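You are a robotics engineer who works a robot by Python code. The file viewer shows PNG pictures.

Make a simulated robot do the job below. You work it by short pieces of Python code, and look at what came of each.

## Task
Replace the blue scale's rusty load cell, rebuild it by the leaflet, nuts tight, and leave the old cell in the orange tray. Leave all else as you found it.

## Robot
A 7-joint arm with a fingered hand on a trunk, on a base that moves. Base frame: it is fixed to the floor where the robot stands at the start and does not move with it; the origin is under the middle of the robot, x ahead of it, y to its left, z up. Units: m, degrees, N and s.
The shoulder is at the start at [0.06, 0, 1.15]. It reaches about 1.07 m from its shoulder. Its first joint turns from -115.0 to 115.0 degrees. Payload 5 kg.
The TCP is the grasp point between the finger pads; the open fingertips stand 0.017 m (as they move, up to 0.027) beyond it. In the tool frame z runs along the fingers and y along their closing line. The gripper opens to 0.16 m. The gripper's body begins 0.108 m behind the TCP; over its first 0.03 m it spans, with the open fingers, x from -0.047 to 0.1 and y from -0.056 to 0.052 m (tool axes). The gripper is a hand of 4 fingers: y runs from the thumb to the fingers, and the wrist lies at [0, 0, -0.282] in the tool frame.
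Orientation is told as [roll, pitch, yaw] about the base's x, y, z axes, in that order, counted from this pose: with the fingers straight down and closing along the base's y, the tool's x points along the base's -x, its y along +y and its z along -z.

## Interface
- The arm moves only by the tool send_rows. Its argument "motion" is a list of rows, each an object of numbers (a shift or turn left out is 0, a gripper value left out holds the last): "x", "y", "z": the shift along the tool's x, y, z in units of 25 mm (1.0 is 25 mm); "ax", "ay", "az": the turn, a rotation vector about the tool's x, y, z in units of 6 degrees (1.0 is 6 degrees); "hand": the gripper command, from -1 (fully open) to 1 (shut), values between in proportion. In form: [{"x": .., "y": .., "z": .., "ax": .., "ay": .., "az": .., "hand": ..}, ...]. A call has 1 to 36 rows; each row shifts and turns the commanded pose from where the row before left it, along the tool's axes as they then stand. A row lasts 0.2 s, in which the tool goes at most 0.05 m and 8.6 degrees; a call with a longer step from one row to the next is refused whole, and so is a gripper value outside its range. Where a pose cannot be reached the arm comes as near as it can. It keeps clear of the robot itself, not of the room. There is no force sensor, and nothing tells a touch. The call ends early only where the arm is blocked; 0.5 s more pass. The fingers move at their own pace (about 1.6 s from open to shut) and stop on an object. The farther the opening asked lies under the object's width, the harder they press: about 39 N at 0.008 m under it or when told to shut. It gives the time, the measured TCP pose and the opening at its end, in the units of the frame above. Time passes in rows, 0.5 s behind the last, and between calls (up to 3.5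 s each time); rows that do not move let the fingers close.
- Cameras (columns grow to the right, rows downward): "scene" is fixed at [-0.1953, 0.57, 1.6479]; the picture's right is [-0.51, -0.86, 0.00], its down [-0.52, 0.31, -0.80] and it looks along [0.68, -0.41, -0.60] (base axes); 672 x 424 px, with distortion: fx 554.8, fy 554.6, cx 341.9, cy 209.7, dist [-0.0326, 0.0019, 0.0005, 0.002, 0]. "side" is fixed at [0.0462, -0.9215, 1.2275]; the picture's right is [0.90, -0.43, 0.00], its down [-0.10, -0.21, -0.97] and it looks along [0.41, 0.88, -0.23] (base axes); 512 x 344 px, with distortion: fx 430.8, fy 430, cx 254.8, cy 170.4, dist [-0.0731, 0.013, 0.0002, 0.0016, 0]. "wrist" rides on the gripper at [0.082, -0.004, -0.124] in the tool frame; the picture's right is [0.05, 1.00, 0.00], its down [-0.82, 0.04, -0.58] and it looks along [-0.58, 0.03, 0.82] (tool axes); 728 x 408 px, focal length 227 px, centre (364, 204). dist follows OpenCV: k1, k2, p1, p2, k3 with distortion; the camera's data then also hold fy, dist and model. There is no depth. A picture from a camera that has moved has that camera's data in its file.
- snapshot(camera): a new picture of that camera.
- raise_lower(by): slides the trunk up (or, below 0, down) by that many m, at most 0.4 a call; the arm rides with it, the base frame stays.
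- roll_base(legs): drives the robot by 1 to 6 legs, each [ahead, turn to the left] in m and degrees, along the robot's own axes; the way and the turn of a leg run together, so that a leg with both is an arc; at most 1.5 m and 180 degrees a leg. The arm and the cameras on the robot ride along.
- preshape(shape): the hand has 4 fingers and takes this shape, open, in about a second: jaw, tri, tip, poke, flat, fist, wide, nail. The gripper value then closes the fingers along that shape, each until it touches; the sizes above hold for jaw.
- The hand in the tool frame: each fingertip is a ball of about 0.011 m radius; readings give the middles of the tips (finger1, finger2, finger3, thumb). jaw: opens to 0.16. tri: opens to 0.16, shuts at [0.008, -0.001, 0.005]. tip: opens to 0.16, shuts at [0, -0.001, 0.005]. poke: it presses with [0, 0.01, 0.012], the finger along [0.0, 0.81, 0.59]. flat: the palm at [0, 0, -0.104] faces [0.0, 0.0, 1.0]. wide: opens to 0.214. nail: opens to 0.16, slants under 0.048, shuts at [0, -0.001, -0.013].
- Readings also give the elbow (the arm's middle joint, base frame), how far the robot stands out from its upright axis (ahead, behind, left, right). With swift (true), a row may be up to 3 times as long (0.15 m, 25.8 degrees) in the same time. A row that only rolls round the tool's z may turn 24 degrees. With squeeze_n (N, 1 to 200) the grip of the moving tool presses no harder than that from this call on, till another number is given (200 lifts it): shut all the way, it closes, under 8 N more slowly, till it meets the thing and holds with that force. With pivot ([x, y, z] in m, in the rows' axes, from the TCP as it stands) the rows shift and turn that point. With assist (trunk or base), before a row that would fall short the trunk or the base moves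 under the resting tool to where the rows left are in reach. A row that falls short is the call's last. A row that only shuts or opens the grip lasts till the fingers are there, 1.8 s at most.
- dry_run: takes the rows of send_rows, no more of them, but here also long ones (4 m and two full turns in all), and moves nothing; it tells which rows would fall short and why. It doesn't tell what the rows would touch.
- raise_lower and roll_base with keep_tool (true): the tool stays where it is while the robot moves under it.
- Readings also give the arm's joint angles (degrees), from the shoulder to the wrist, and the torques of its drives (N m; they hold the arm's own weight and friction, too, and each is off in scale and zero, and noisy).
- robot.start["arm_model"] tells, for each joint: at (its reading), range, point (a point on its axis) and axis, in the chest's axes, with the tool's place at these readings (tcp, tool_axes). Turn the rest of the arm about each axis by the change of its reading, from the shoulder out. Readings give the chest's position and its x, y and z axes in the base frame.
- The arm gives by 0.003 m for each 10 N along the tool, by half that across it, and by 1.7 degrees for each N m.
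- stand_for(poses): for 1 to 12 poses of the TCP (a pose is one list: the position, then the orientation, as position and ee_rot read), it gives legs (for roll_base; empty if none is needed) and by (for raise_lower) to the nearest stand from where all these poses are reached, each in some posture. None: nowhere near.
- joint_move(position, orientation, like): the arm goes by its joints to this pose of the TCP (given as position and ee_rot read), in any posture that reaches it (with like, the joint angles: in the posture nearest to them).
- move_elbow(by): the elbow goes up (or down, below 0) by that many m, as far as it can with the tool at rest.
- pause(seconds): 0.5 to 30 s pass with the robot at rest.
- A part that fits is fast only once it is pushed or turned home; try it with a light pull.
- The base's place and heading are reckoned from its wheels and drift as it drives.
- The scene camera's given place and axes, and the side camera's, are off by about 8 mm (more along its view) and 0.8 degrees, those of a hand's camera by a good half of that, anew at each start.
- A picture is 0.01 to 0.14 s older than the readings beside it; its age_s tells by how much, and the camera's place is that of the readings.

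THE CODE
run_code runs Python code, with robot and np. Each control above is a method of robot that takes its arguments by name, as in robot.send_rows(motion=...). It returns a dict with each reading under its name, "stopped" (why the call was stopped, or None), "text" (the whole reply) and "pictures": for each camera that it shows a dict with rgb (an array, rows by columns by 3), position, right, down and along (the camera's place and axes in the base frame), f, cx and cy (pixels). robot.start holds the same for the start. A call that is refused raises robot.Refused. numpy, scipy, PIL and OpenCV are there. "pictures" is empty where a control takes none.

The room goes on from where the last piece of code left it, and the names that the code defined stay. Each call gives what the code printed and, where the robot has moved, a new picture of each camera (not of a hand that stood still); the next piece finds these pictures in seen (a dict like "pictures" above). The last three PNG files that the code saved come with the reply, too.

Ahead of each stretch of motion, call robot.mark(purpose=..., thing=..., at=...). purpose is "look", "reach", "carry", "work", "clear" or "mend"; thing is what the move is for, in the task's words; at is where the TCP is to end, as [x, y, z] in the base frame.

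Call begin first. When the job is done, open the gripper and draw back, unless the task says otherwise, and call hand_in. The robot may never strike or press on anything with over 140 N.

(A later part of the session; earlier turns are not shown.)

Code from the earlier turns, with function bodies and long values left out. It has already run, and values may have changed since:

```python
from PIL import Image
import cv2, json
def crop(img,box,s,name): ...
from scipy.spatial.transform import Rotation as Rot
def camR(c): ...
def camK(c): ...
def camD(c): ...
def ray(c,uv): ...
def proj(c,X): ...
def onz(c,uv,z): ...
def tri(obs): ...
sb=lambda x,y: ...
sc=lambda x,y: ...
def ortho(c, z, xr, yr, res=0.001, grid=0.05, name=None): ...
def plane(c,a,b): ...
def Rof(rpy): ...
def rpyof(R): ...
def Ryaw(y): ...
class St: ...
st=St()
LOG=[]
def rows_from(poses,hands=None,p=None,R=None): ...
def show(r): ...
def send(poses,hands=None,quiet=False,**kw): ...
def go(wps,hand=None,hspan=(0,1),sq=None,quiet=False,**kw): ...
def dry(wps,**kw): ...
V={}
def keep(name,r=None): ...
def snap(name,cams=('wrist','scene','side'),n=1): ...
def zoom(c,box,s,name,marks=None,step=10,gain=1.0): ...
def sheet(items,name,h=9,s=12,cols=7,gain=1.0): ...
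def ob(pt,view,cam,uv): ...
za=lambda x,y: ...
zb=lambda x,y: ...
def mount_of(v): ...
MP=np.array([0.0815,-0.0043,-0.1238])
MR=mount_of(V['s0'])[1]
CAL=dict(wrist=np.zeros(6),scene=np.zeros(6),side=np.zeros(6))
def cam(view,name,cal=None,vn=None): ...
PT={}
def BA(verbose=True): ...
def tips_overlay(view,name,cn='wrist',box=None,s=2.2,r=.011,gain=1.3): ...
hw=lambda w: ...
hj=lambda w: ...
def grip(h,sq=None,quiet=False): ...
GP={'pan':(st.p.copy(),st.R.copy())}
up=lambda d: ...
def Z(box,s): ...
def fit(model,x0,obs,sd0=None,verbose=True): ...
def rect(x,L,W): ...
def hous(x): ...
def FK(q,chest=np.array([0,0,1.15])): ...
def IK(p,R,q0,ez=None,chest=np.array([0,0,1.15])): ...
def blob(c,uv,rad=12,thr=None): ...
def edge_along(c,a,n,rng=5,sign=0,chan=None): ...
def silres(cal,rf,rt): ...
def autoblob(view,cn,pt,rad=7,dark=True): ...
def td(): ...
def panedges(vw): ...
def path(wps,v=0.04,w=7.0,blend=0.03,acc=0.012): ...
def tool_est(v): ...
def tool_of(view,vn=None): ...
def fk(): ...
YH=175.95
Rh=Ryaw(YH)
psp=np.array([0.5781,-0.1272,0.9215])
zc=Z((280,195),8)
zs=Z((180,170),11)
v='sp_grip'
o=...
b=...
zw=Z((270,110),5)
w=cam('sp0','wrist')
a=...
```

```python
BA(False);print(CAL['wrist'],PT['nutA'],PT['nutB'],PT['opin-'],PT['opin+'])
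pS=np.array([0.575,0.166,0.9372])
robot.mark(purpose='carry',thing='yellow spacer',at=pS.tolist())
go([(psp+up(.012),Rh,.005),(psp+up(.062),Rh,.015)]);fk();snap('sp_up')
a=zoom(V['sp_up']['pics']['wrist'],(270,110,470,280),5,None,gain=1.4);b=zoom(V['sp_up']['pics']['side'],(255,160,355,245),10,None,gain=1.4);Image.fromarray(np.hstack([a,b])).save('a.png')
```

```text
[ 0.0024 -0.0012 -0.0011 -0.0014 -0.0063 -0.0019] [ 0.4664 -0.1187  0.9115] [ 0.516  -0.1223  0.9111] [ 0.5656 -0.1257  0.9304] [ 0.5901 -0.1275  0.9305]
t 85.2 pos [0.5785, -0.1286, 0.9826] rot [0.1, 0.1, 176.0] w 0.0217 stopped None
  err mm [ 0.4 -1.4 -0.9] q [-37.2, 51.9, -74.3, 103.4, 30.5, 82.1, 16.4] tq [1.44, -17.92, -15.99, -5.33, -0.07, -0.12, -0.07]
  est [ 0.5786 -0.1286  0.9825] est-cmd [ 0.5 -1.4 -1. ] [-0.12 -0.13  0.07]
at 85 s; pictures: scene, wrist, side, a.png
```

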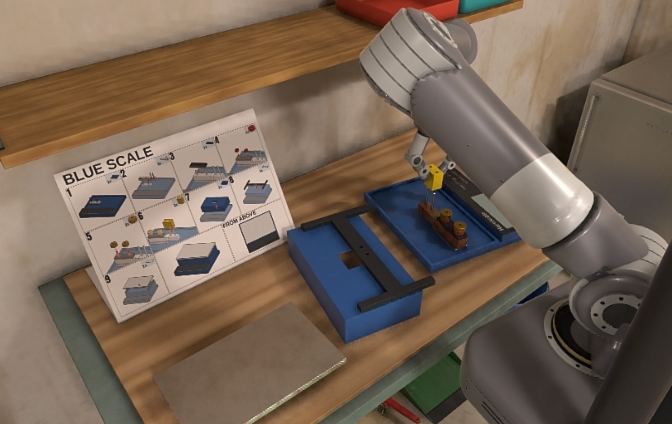

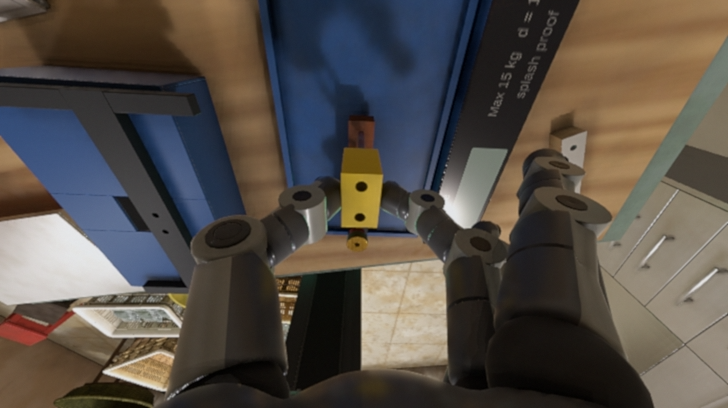

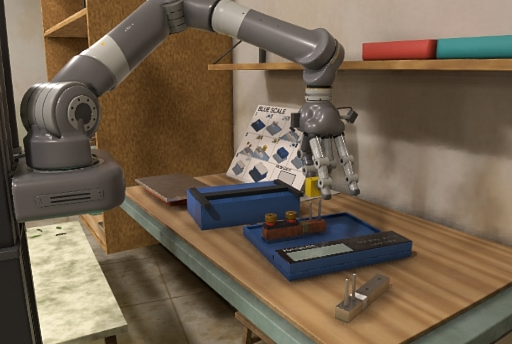

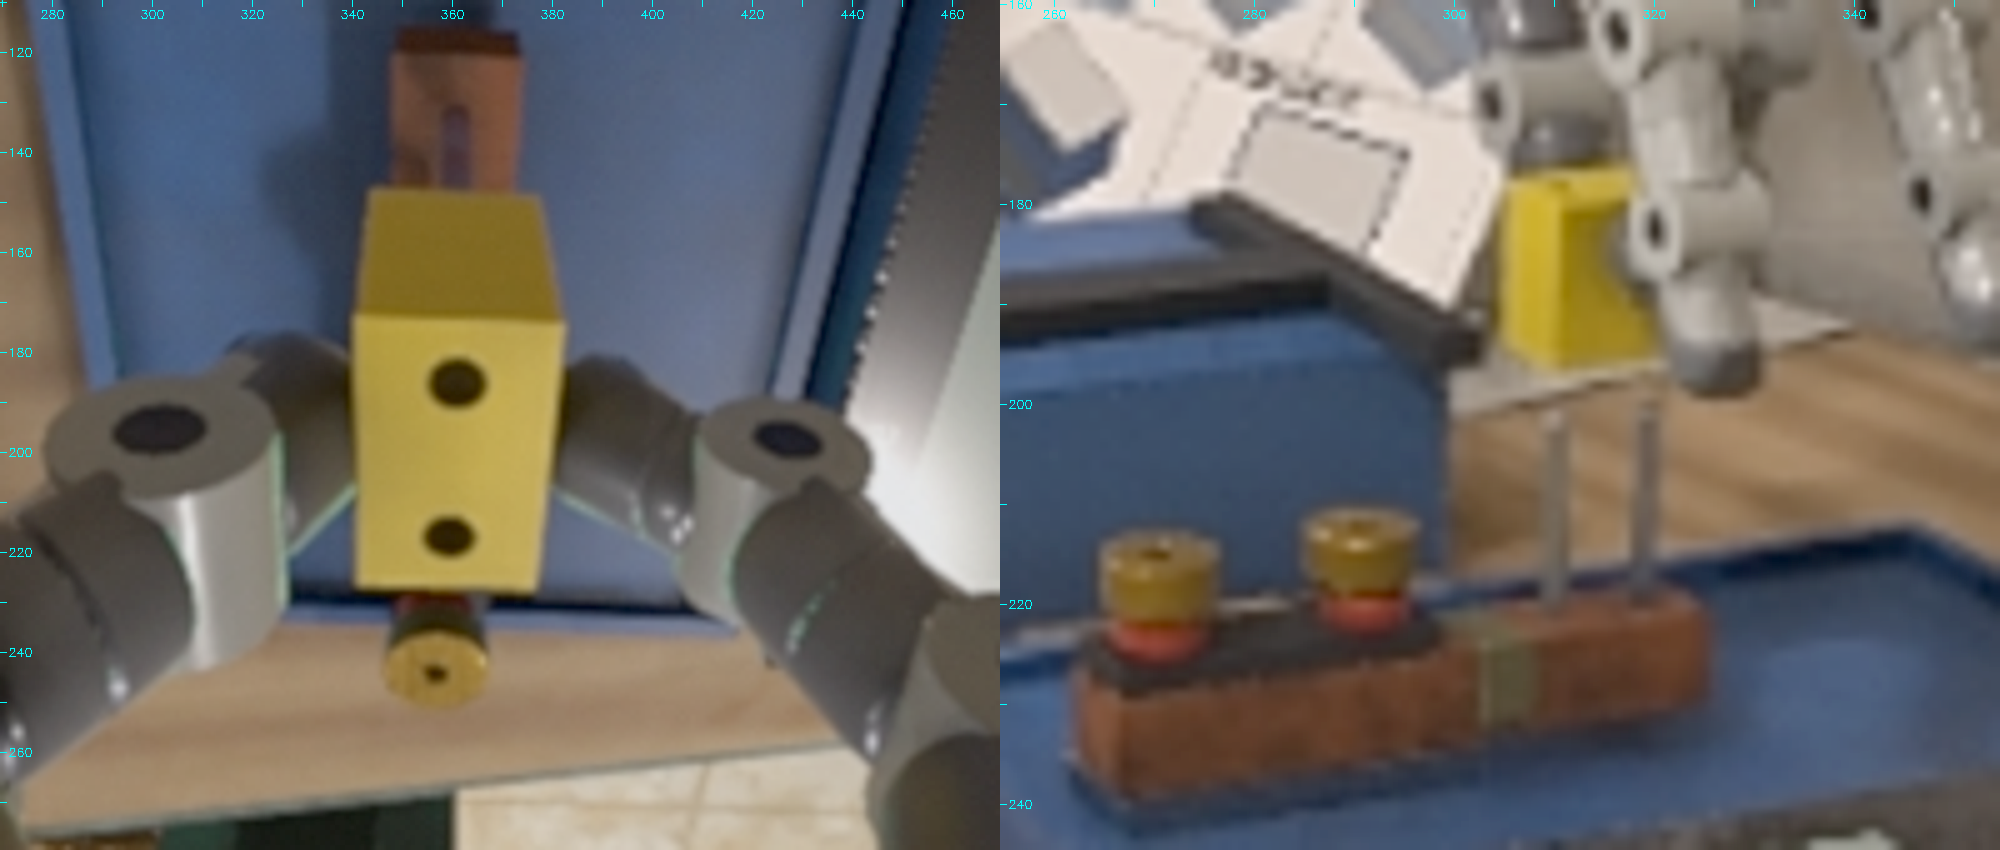

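```python
go([((0.577,0.05,0.99),Rh,.035),(pS+up(.035),Rh,.035),(pS+up(.006),Rh,.015),(pS,Rh,.004)],blend=.03);fk();snap('sp_p');GP['spacerT']=(st.p.copy(),st.R.copy())
robot.mark(purpose='clear',thing='yellow spacer',at=(pS+up(.05)).tolist())
grip(hj(.042),quiet=True);snap('sp_p2')
w=cam('sp0','wrist');zw=Z((270,110),5)
print('nut dia',np.linalg.norm(onz(w,zw(359,722),.911)-onz(w,zw(514,722),.911)))
s_=cam('sp_up','side');zs=Z((255,160),10)
def onvert(c,uv,xy):
    o,d=ray(c,uv);t=((np.array(xy)-o[:2])@d[:2])/(d[:2]@d[:2]);return o+d*t
dirc=PT['nutA'][:2]-s_['position'][:2];dirc/=np.linalg.norm(dirc)
for n,uv,r_ in [('nut top front',(160,571),.012),('nut bottom front',(160,625),.012),('washer bottom front',(160,662),.0095)]: print(n,onvert(s_,zs(*uv),PT['nutA'][:2]-dirc*r_))
print('washer dia',np.linalg.norm(onvert(s_,zs(111,640),PT['nutA'][:2])-onvert(s_,zs(209,640),PT['nutA'][:2])),'nut',np.linalg.norm(onvert(s_,zs(101,590),PT['nutA'][:2])-onvert(s_,zs(219,590),PT['nutA'][:2])))
a=zoom(V['sp_p']['pics']['wrist'],(270,110,470,280),5,None,gain=1.4);b=zoom(V['sp_p2']['pics']['wrist'],(270,110,470,280),5,None,gain=1.4);Image.fromarray(np.hstack([a,b])).save('a.png')
```

```text
t 88.4 pos [0.5742, 0.1652, 0.9343] rot [0.1, 0.0, 176.0] w 0.0217 stopped None
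  err mm [-0.8 -0.8 -2.9] q [-68.5, 61.4, -75.9, 103.6, 39.5, 84.6, 42.3] tq [0.2, -18.68, -18.28, -4.06, 0.11, -0.38, -0.02]
  est [0.5744 0.1653 0.9347] est-cmd [-0.6 -0.7 -2.5] [-0.07  0.    0.11]
nut dia 0.026279214531124244
nut top front [ 0.4607 -0.1292  0.9118]
nut bottom front [ 0.4608 -0.1293  0.8991]
washer bottom front [ 0.462  -0.1271  0.8895]
washer dia 0.02197255260216585 nut 0.026376431881622052
at 90 s; pictures: scene, wrist, side, a.png
```

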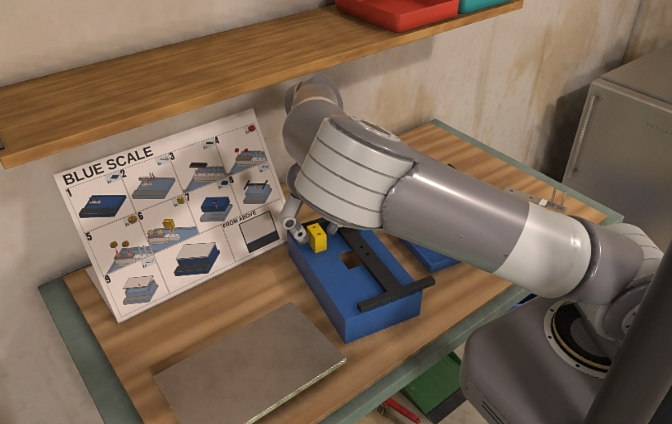

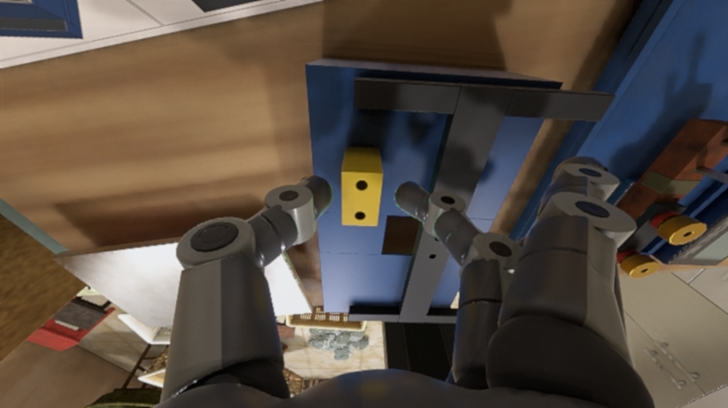

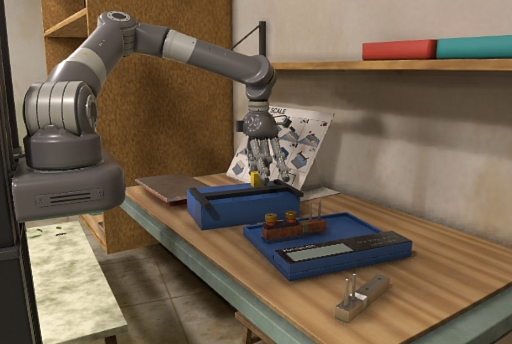

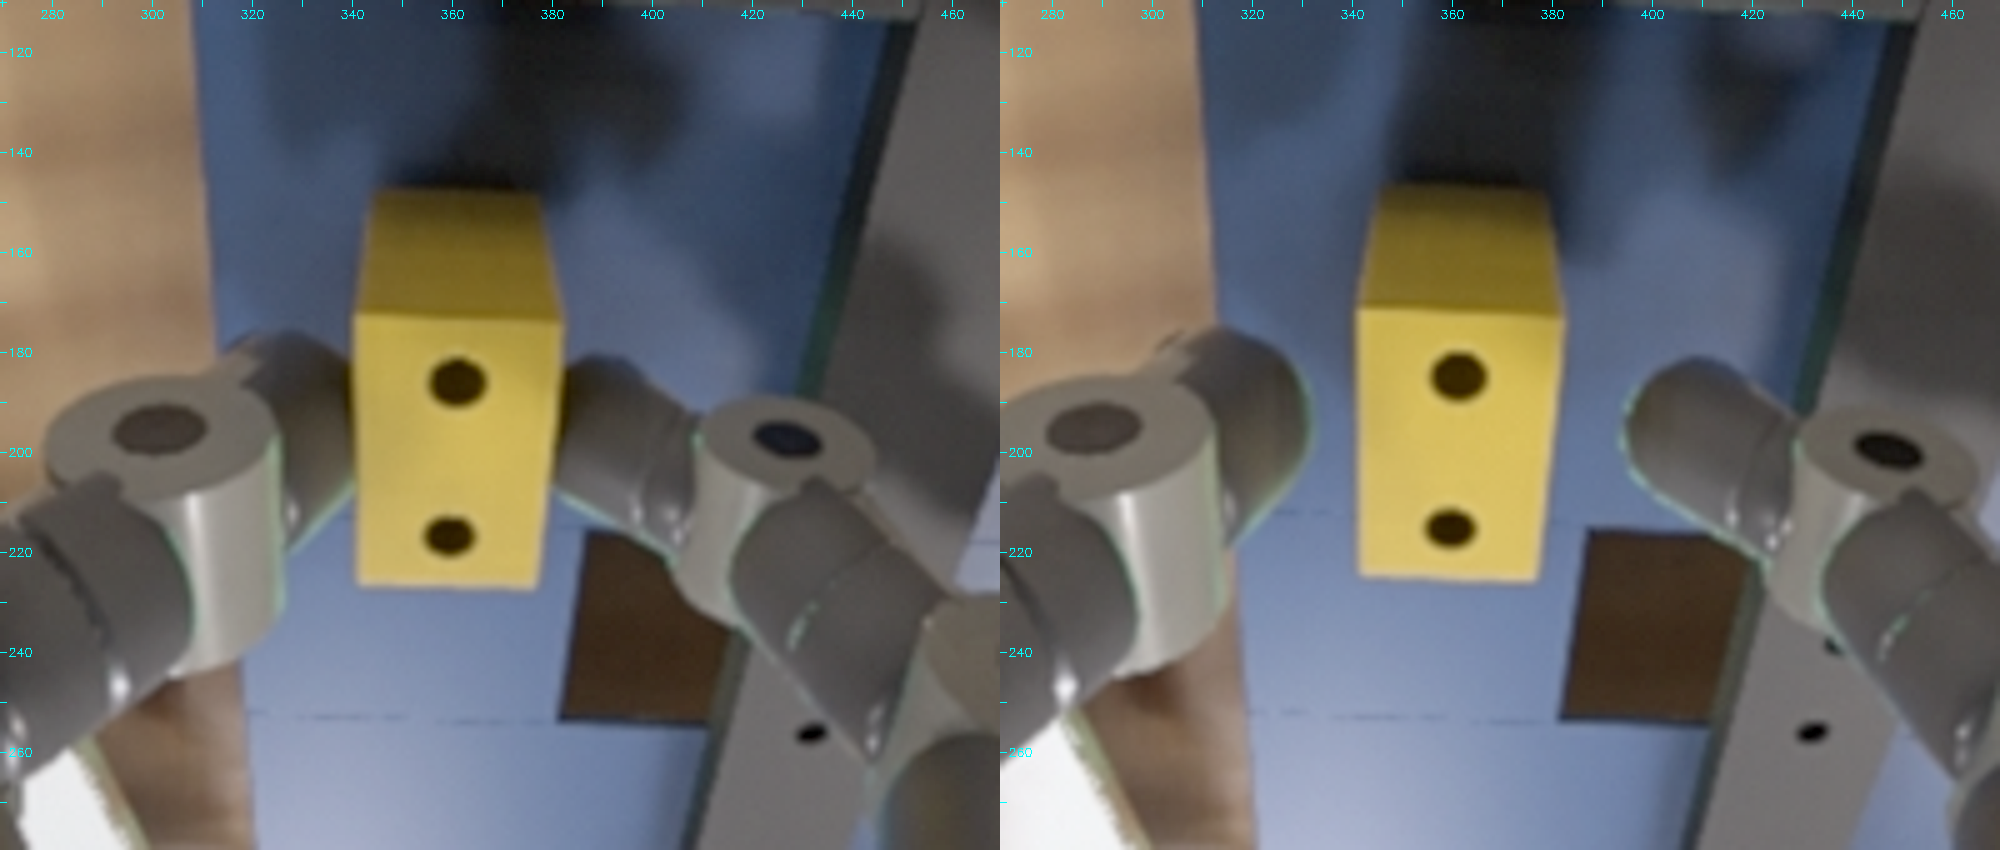

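```python
def td():
    T=np.array(st.last['fingertips']);print('  f2',T[1],'thumb',T[3],'gap %.4f'%(T[1,1]-T[3,1]-.0226),'idle',T[0,1:])
td()
OFF=np.array([-0.0006,-0.001,-0.002])  # est - cmd
nB=np.array([PT['nutB'][0],PT['nutB'][1],0.910]);nA=np.array([PT['nutA'][0],PT['nutA'][1],0.910])
Y0,Y1=121,231
robot.mark(purpose='reach',thing='inner brass nut',at=nB.tolist())
go([(pS+up(.045),Rh,.025),((0.53,0.0,0.985),Ryaw(145),.04),(nB-OFF+up(.06),Ryaw(Y0),.035),(nB-OFF+up(.025),Ryaw(Y0),.02)],hand=hj(.038),blend=.03);fk();td();snap('nB0')
w=cam('nB0','wrist');zoom(w,(270,90,470,260),6,'a.png',proj(w,[PT['nutA'],PT['nutB'],PT['opin-']]),gain=1.4);
```

```text
f2 [-0.0004  0.0307  0.0073] thumb [-0.0008 -0.0345  0.0042] gap 0.0426 idle [ 0.1195 -0.0113]
t 93.2 pos [0.5153, -0.1214, 0.9348] rot [-0.2, 0.0, 120.7] w 0.0395 stopped None
  err mm [-1.2969 -0.1325 -2.2   ] q [-44.4, 65.1, -84.0, 116.8, 43.9, 88.2, 55.1] tq [0.62, -16.55, -17.76, -2.69, 0.01, -0.35, -0.07]
  est [ 0.5158 -0.1223  0.9349] est-cmd [-0.8 -1.  -2.1] [ 0.07 -0.09 -0.23]
  f2 [0.     0.0296 0.0063] thumb [ 0.0003 -0.0321  0.0034] gap 0.0391 idle [ 0.1169 -0.008 ]
at 93 s; pictures: scene, wrist, side, a.png
```

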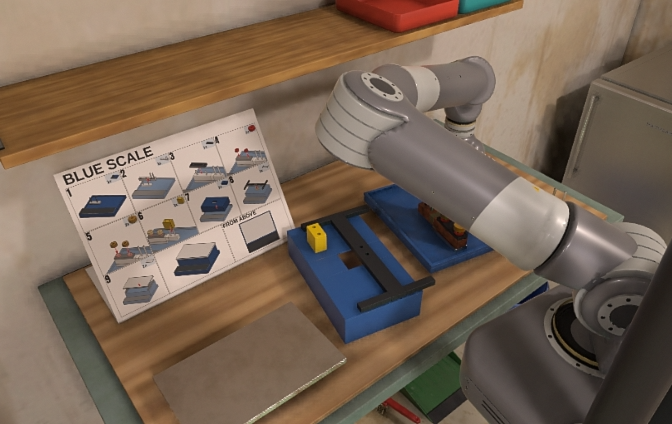

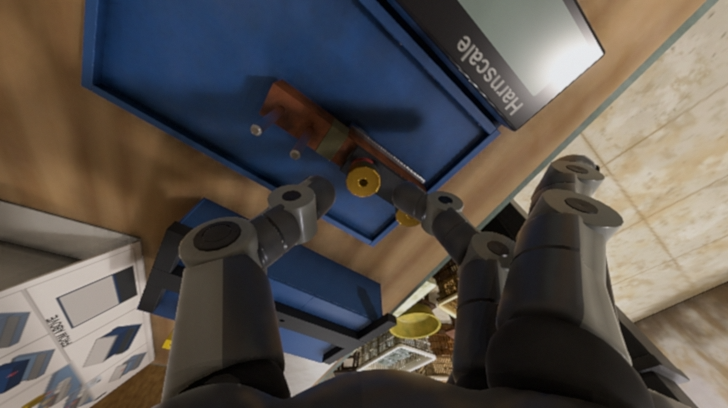

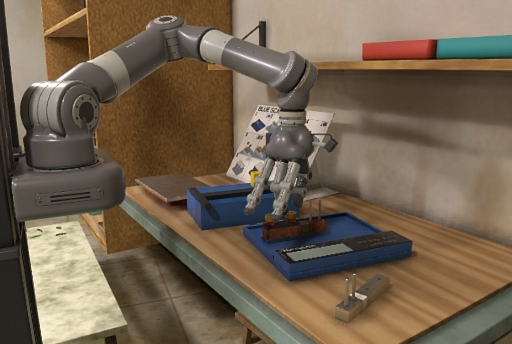

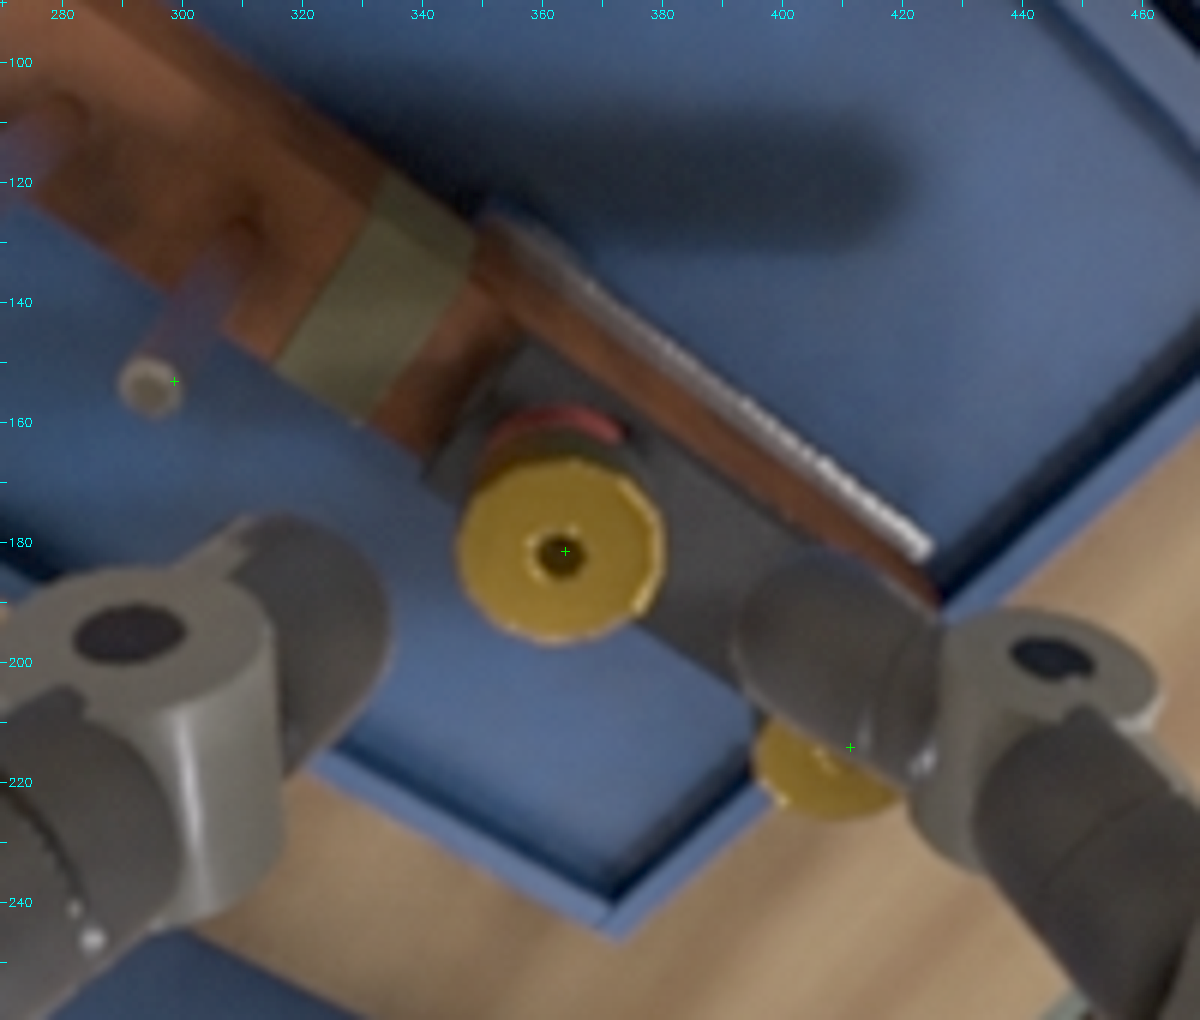

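```python
def nutfit(view,guess,zguess,r=.013,show=None,skip=None):
    """centre of the dark hole -> pixel"""
    c=cam(view,'wrist');uv=proj(c,[guess[0],guess[1],zguess])[0];g=c['rgb'][...,0].astype('f')
    for it in range(4):
        u,v=np.round(uv).astype(int);yy,xx=np.mgrid[v-8:v+9,u-8:u+9];sub=g[yy,xx];m=(xx-uv[0])**2+(yy-uv[1])**2<8**2
        lo=sub[m].min();hi=np.percentile(sub[m],65);w=np.clip((.5*(hi+lo)-sub)/(hi-lo)*4+.5,0,1)*m
        uv=np.array([(w*xx).sum(),(w*yy).sum()])/w.sum()
    return uv
def intool(view,uv,ztool):
    d=np.array([(uv[0]-364)/226.7,(uv[1]-204)/226.7,1]);k=CAL['wrist'];d=(Rot.from_rotvec(k[3:]).as_matrix()@MR).T@d;o=MP+k[:3];return o+d*(ztool-o[2])/d[2]
def spin(deg,n=None,dz=0,hand=None,quiet=True,**kw):
    n=n or int(np.ceil(abs(deg)/19));wts=np.sin(np.pi*(np.arange(n)+.5)/n)**.5;wts/=wts.sum()
    while abs(deg)*wts.max()>23.5: n+=1;wts=np.sin(np.pi*(np.arange(n)+.5)/n)**.5;wts/=wts.sum()
    rows=[dict(az=float(-deg*w/6)) for w in wts]
    if hand is not None: rows=[dict(hand=float(hand))]+rows;st.hand=hand
    r=robot.send_rows(motion=rows,**kw);st.last=r;LOG.append(r);st.R=st.R@Rot.from_euler('z',-deg,degrees=True).as_matrix()
    if r['stopped']: print(r['text']);raise RuntimeError(r['stopped'])
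    if not quiet: show(r)
    return r
uv=nutfit('nB0',nB,.9112);print(uv,onz(cam('nB0','wrist'),uv,.9112))
go([(nB-OFF,Ryaw(Y0),.012)]);fk()
robot.mark(purpose='work',thing='inner brass nut',at=nB.tolist())
grip(1,sq=30);fk();td();snap('nB1')
spin(110,quiet=False);fk();td();snap('nB2')
for v in ['nB1','nB2']:
    uv=nutfit(v,nB,.9112);print(v,uv,intool(v,uv,tool_of(v)[0][2]-.9112),tool_of(v)[0])
a=zoom(V['nB1']['pics']['wrist'],(290,120,440,260),6,None,gain=1.4);b=zoom(V['nB2']['pics']['wrist'],(290,120,440,260),6,None,gain=1.4);Image.fromarray(np.hstack([a,b])).save('a.png')
```

```text
[363.1658 182.2091] [ 0.5161 -0.1215  0.9112]
t 94.3 pos [0.5151, -0.122, 0.9099] rot [0.0, -0.1, 120.9] w 0.0395 stopped None
  err mm [-1.4969 -0.7325 -2.1   ] q [-43.7, 66.9, -81.8, 117.4, 47.3, 86.5, 54.6] tq [0.53, -16.26, -18.4, -2.58, 0.0, -0.27, -0.15]
  est [ 0.5154 -0.1225  0.9108] est-cmd [-1.2 -1.3 -1.2] [ 0.08  0.01 -0.12]
t 96.6 pos [0.5149, -0.121, 0.9104] rot [0.0, -0.1, 120.8] w 0.0222 stopped None
  err mm [-1.6969  0.2675 -1.6   ] q [-43.7, 67.0, -81.8, 117.4, 47.3, 86.5, 54.7] tq [0.23, -17.84, -20.95, -3.19, 0.2, -0.15, -0.12]
  tips [[0.0297, 0.098, 0.003], [-0.0004, 0.0178, 0.0051], [-0.0296, 0.0997, 0.0036], [0.0004, -0.023, 0.0029]]
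  est [ 0.5153 -0.1222  0.9109] est-cmd [-1.3 -0.9 -1.1] [ 0.04  0.05 -0.22]
  f2 [-0.0004  0.0178  0.0051] thumb [ 0.0004 -0.023   0.0029] gap 0.0182 idle [0.098 0.003]
t 98.3 pos [0.517, -0.1231, 0.9106] rot [0.2, -0.1, -128.7] w 0.0212 stopped None
  err mm [ 0.4031 -1.8325 -1.4   ] q [-34.4, 43.6, -61.7, 117.2, 34.6, 60.2, -33.7] tq [-0.43, -17.41, -10.84, -5.74, 0.37, 0.81, -0.04]
  est [ 0.5168 -0.1233  0.9107] est-cmd [ 0.2 -2.1 -1.3] [-0.15 -0.05  0.28]
  f2 [0.0003 0.0197 0.0058] thumb [-0.0001 -0.0214  0.0029] gap 0.0185 idle [0.0937 0.0048]
nB1 [362.9578 199.866 ] [-0.0001 -0.0008 -0.0004] [ 0.515  -0.122   0.9108]
nB2 [362.917  200.5521] [-0.0004 -0.0008 -0.0007] [ 0.5166 -0.1235  0.9105]
at 98 s; pictures: scene, wrist, side, a.png
```

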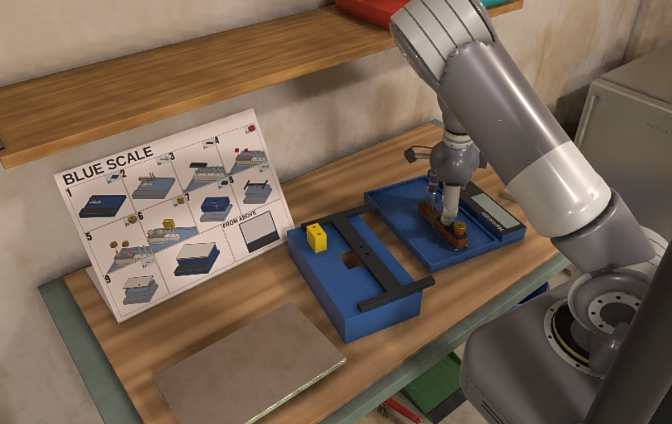

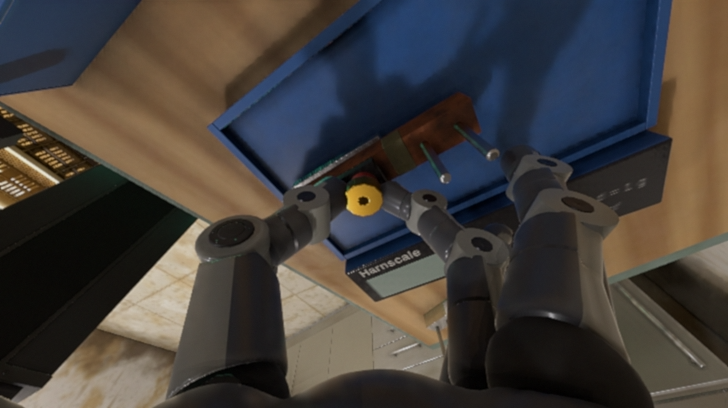

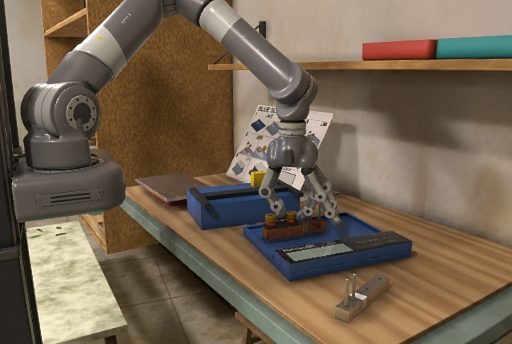

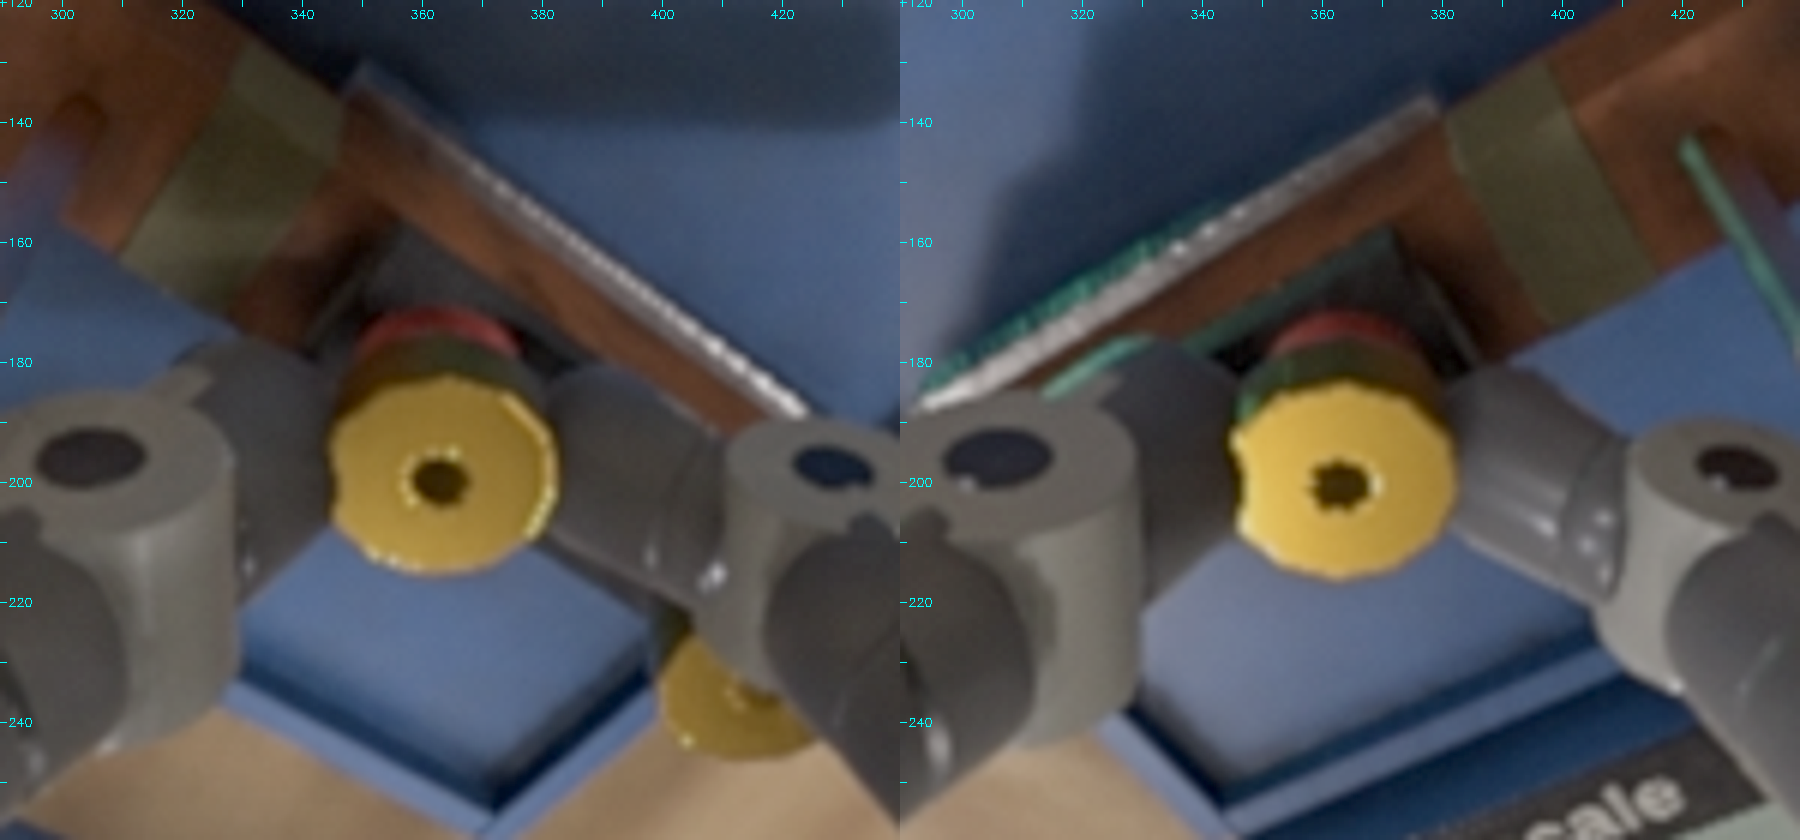

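```python
def shift(v0,v1,cn,box):
    a=V[v0]['pics'][cn]['rgb'].astype('f').mean(2);b=V[v1]['pics'][cn]['rgb'].astype('f').mean(2)
    x0,y0,x1,y1=box;M=np.array([[1,0,x0],[0,1,y0]],'f')
    cc,M=cv2.findTransformECC(a[y0:y1,x0:x1].copy(),b,M,cv2.MOTION_TRANSLATION,(3,100,1e-6),None,1);return (M[:,2]-(x0,y0)).round(2),round(cc,3)
def basecheck(v,ref='sp_up'):
    print('  base shift px side',shift(ref,v,'side',(282,255,312,284)),shift(ref,v,'side',(392,230,418,262)),'scene',shift(ref,v,'scene',(420,256,446,276)))
basecheck('nB1');basecheck('nB2')
ims=[zoom(V[v]['pics']['side'],(255,195,335,245),10,None,gain=1.4) for v in ['sp_p','nB1','nB2']];Image.fromarray(np.vstack(ims)).save('a.png')
```

```text
base shift px side (array([-0.03, -0.01]), 0.978) (array([0.04, 0.05]), 0.998) scene (array([-0.04, -0.02]), 0.996)
  base shift px side (array([-0.06, -0.03]), 0.997) (array([0.02, 0.06]), 0.998) scene (array([-0.02,  0.03]), 0.996)
at 98 s; pictures: a.png
```

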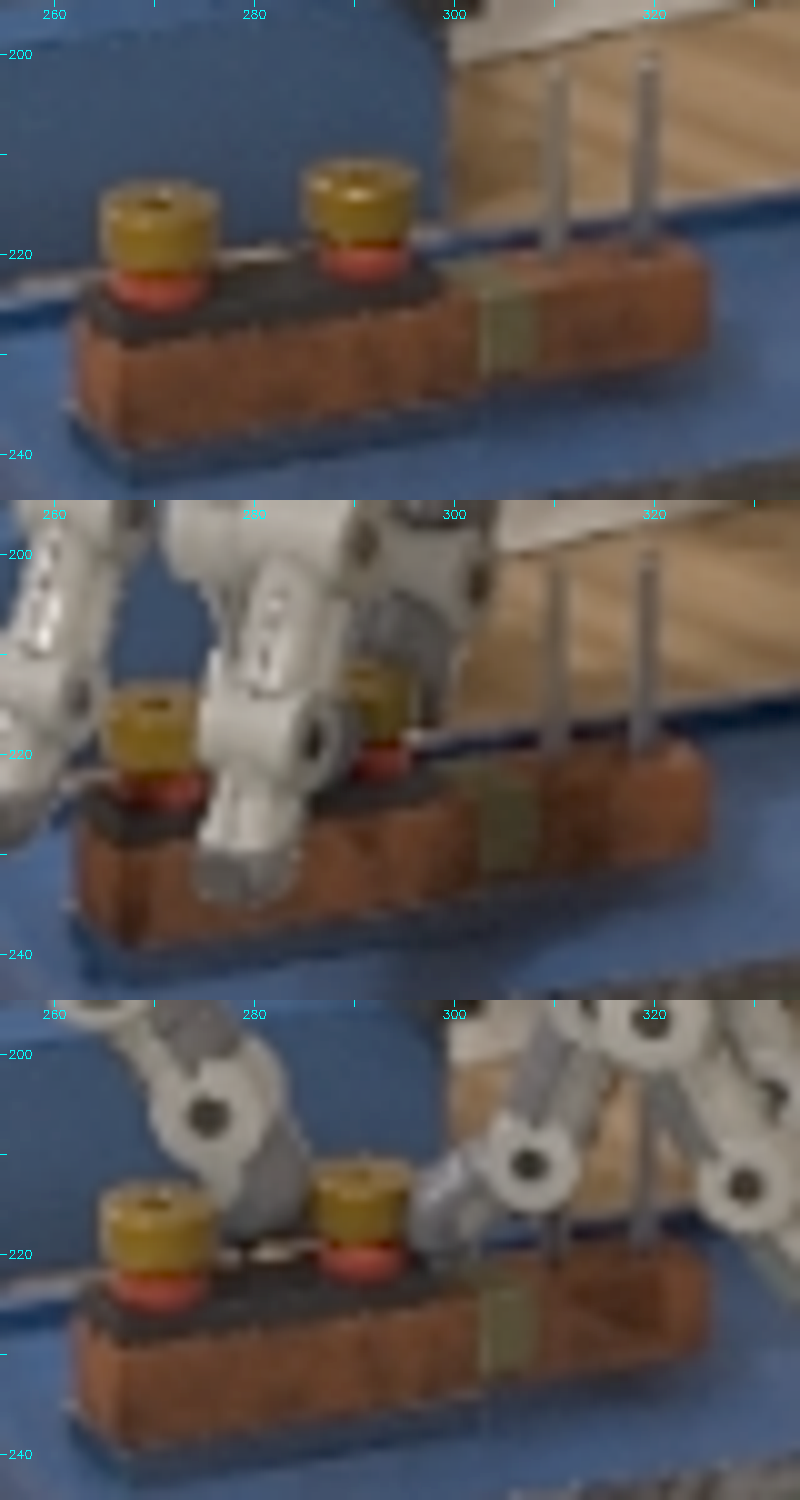

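```python
def stroke(sign=1,sq=14,deg=110,op=.036):
    spin(-sign*deg,hand=hj(op));spin(sign*deg,hand=1,squeeze_n=sq)
def riseB(v):
    a=shift('nB2',v,'side',(287,208,295,217));b=shift('nB2',v,'wrist',(352,188,376,212));c=shift('nB2',v,'wrist',(365,132,412,168))
    print('  ',v,'side',a,'wrist nut',b,'cell',c,'rise mm %.2f %.2f'%(-a[0][1]/.45,(b[0][1]-c[0][1])/.72))
for i in (3,4):
    stroke();fk();td();snap('nB%d'%i);riseB('nB%d'%i)
ims=[zoom(V[v]['pics']['wrist'],(315,140,415,230),6,None,gain=1.4) for v in ['nB2','nB3','nB4']];Image.fromarray(np.hstack(ims)).save('a.png')
ims=[zoom(V[v]['pics']['side'],(275,200,310,235),16,None,gain=1.4) for v in ['nB2','nB3','nB4']];Image.fromarray(np.hstack(ims)).save('b.png');print(st.last['clock'])
```

```text
est [ 0.5161 -0.1224  0.9112] est-cmd [-0.5 -1.1 -0.8] [-0.19 -0.05  0.58]
  f2 [0.0004 0.02   0.0062] thumb [ 0.0003 -0.022   0.0032] gap 0.0194 idle [0.098  0.0038]
   nB3 side (array([-0.02, -0.35]), 0.85) wrist nut (array([0.77, 0.16]), 0.985) cell (array([0.58, 0.28]), 0.972) rise mm 0.78 -0.17
  est [ 0.5174 -0.1221  0.9119] est-cmd [ 0.8 -0.8 -0.1] [-0.23 -0.13  0.42]
  f2 [-0.0002  0.0199  0.0054] thumb [-0.0006 -0.0228  0.0041] gap 0.0201 idle [0.1    0.0025]
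   nB4 side (array([-0.34, -0.38]), 0.882) wrist nut (array([0.22, 0.36]), 0.986) cell (array([ 0.02, -0.06]), 0.986) rise mm 0.84 0.58
109.2
at 109 s; pictures: scene, wrist, side, a.png, b.png
```

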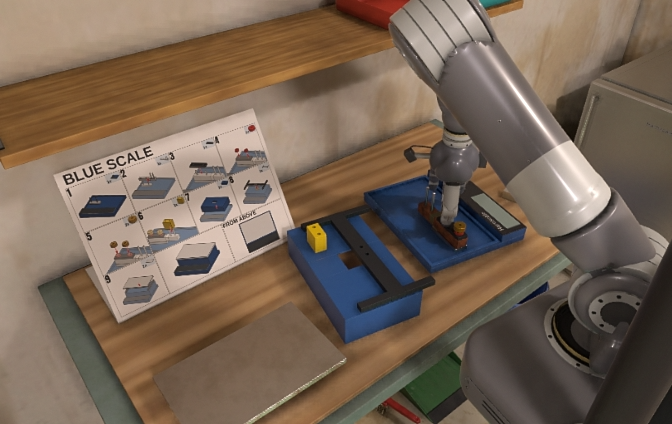

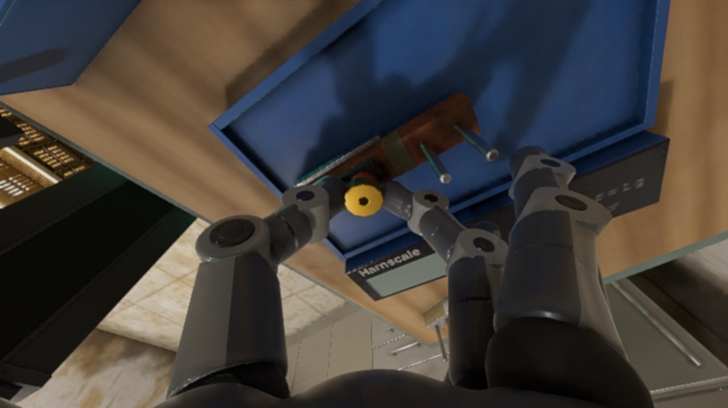

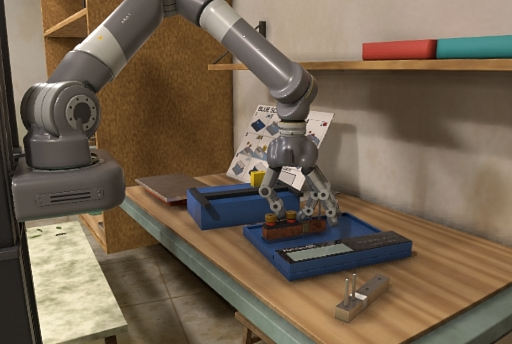

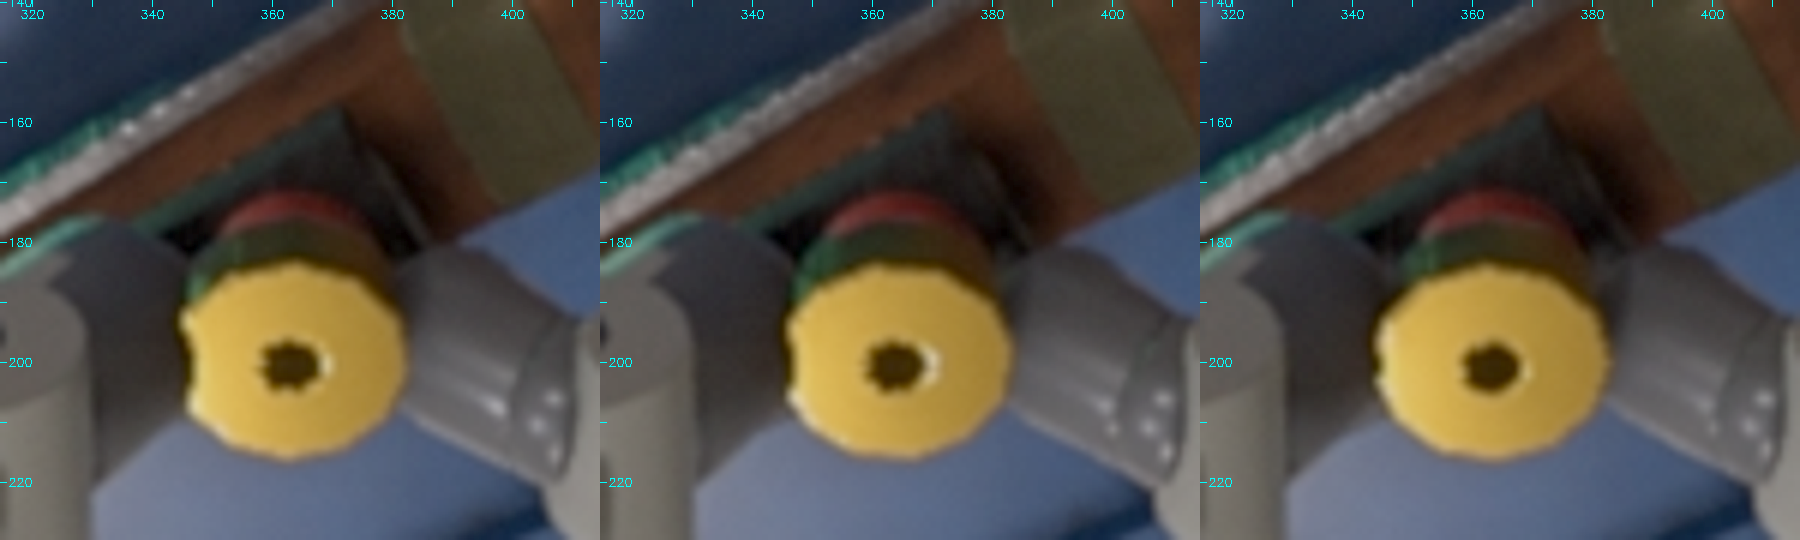

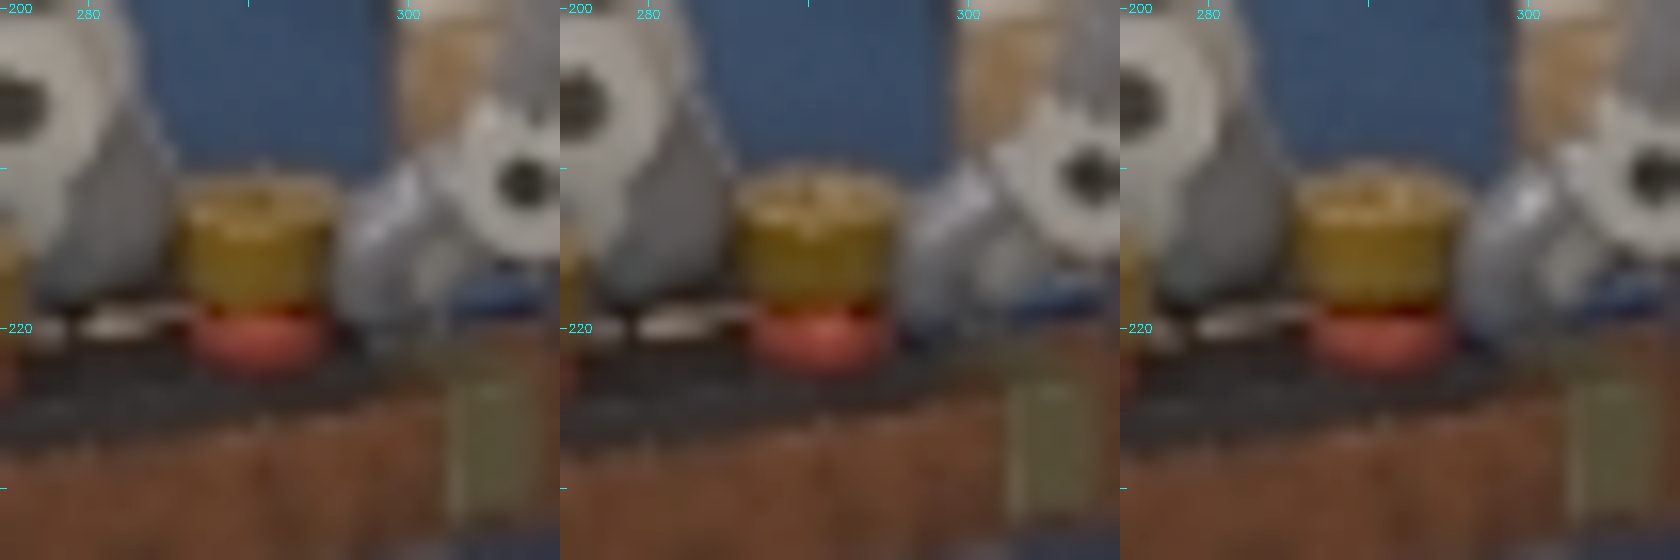

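```python
pB=st.p.copy()
go([(pB+up(.003),st.R,.003)]);fk();snap('nB5');riseB('nB5');basecheck('nB5')
ims=[zoom(V[v]['pics']['side'],(275,200,310,235),16,None,gain=1.4) for v in ['nB4','nB5']];Image.fromarray(np.hstack(ims)).save('b.png')
```

```text
t 109.8 pos [0.5173, -0.1227, 0.9125] rot [0.3, -0.2, -128.8] w 0.021 stopped None
  err mm [ 0.7031 -1.4325 -2.5   ] q [-34.8, 43.7, -62.0, 117.2, 34.6, 60.3, -33.5] tq [-0.02, -17.51, -14.12, -5.83, 0.47, 0.6, -0.02]
  est [ 0.5176 -0.1222  0.9126] est-cmd [ 1.  -0.9 -2.4] [-0.29 -0.06  0.2 ]
   nB5 side (array([-0.38, -0.41]), 0.891) wrist nut (array([-0.02, -0.42]), 0.986) cell (array([-0.4 , -0.48]), 0.98) rise mm 0.91 0.08
  base shift px side (array([-0.06, -0.03]), 0.997) (array([0.02, 0.02]), 0.998) scene (array([-0.02,  0.06]), 0.995)
at 110 s; pictures: scene, wrist, side, b.png
```

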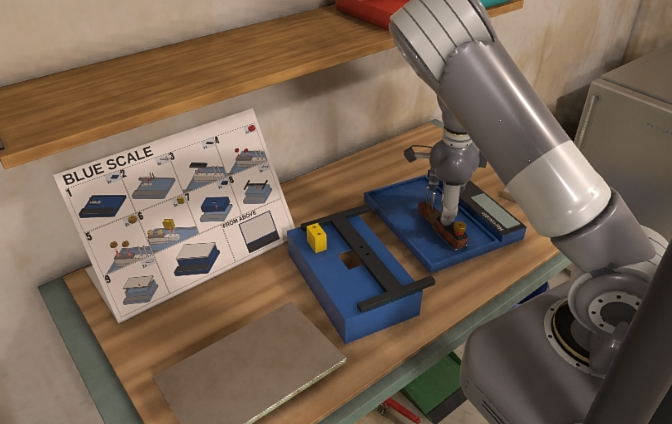

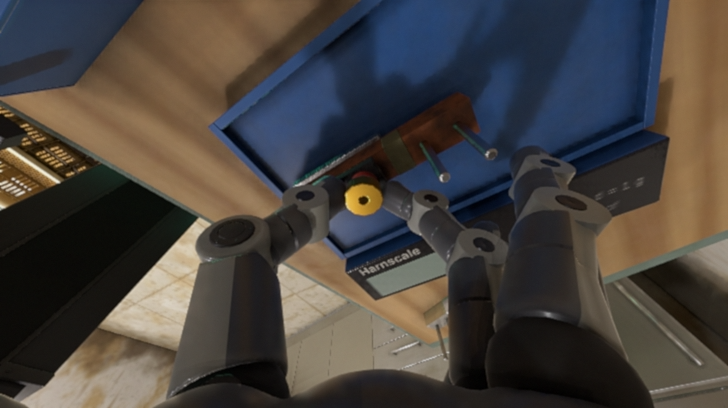

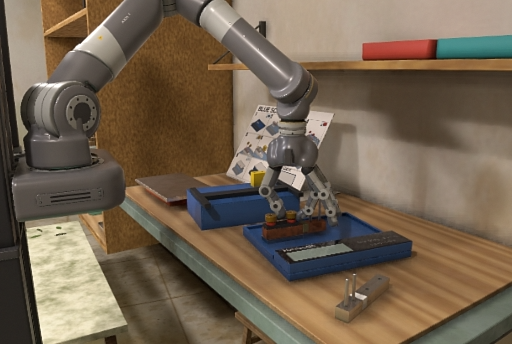

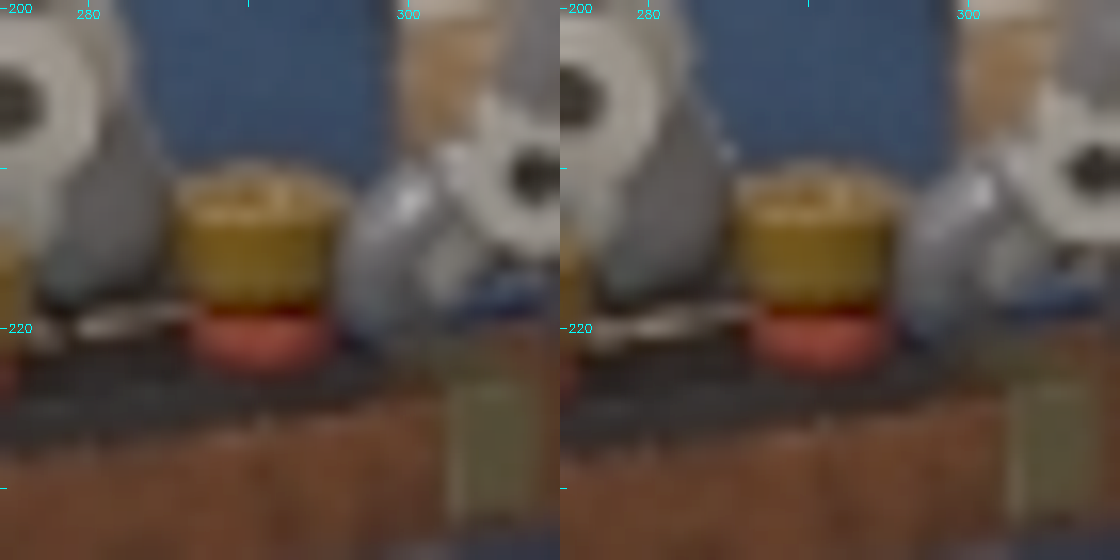

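```python
def nuttop(v,c0):
    im=V[v]['pics']['side']['rgb'].astype('f');pr=(im[200:218,c0-3:c0+4,0]/(im[200:218,c0-3:c0+4,2]+5)).mean(1)
    g=im[200:218,c0-3:c0+4,0].mean(1)-im[200:218,c0-3:c0+4,2].mean(1);lo=g[:4].mean();thr=lo+35
    i=np.argmax(g>thr);return 200+i-1+(thr-g[i-1])/(g[i]-g[i-1])
print([(v,round(nuttop(v,290),2)) for v in ['sp_p','nB2','nB3','nB4','nB5']])
def rowsend(rows,**kw):
    r=robot.send_rows(motion=rows,**kw);st.last=r;LOG.append(r)
    for q in rows:
        st.p=st.p+st.R@np.array([q.get('x',0),q.get('y',0),q.get('z',0)])*.025;st.R=st.R@Rot.from_rotvec(np.radians(6*np.array([q.get('ax',0),q.get('ay',0),q.get('az',0)]))).as_matrix()
        if 'hand' in q: st.hand=q['hand']
    if r['stopped']: print(r['text']);raise RuntimeError(r['stopped'])
    return r
def spinrows(deg):
    n=int(np.ceil(abs(deg)/19))
    while True:
        w=np.sin(np.pi*(np.arange(n)+.5)/n)**.5;w/=w.sum()
        if abs(deg)*w.max()<=23.5: break
        n+=1
    return [dict(az=float(-deg*x/6)) for x in w]
def stroke2(sign=1,sq=14,deg=110,op=.036,bias=.002,rise=.0003,down=None):
    down=bias-rise if down is None else down
    rowsend([dict(hand=hj(op)),dict(z=down/.025)]+spinrows(-sign*deg)+[dict(hand=1.0),dict(z=-bias/.025)]+spinrows(sign*deg),squeeze_n=sq)
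TOT={'B':330}
prev=nuttop('nB5',290)
for i in range(6,12):
    stroke2(down=.002 if i==6 else None);TOT['B']+=110;p=fk();snap('nB%d'%i);t=nuttop('nB%d'%i,290);print(i,TOT['B'],'top px %.2f'%t,'step mm %.2f'%((prev-t)/.45),st.last['clock']);
    if (prev-t)/.45>.95: break
    prev=t
last='nB%d'%i
ims=[zoom(V[v]['pics']['side'],(275,200,310,235),16,None,gain=1.4) for v in ['nB5',last]];Image.fromarray(np.hstack(ims)).save('b.png');basecheck(last)
```

```text
[('sp_p', np.float64(210.04)), ('nB2', np.float64(209.87)), ('nB3', np.float64(209.63)), ('nB4', np.float64(209.47)), ('nB5', np.float64(209.54))]
  est [ 0.5166 -0.1223  0.9126] est-cmd [ 0.  -1.  -2.4] [-0.18  0.06  0.56]
6 440 top px 209.36 step mm 0.41 115.4
  est [ 0.5169 -0.1221  0.9136] est-cmd [ 0.3 -0.8 -1.7] [ 0.11 -0.19  0.37]
7 550 top px 209.30 step mm 0.12 121.1
  est [ 0.5165 -0.1221  0.9136] est-cmd [-0.1 -0.8 -2. ] [-0.12 -0.14  0.34]
8 660 top px 209.13 step mm 0.39 126.7
  est [ 0.5172 -0.1213  0.9135] est-cmd [ 0.6  0.  -2.4] [0.01 0.19 0.33]
9 770 top px 209.04 step mm 0.20 132.3
  est [ 0.5171 -0.1219  0.914 ] est-cmd [ 0.5 -0.7 -2.2] [-0.21  0.02  0.27]
10 880 top px 208.83 step mm 0.46 138.0
  est [ 0.5167 -0.1227  0.9142] est-cmd [ 0.1 -1.4 -2.3] [-0.09 -0.23  0.4 ]
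11 990 top px 208.76 step mm 0.16 143.6
  base shift px side (array([-0.05, -0.04]), 0.997) (array([0.02, 0.05]), 0.998) scene (array([-0.03,  0.02]), 0.995)
at 144 s; pictures: scene, wrist, side, b.png
```

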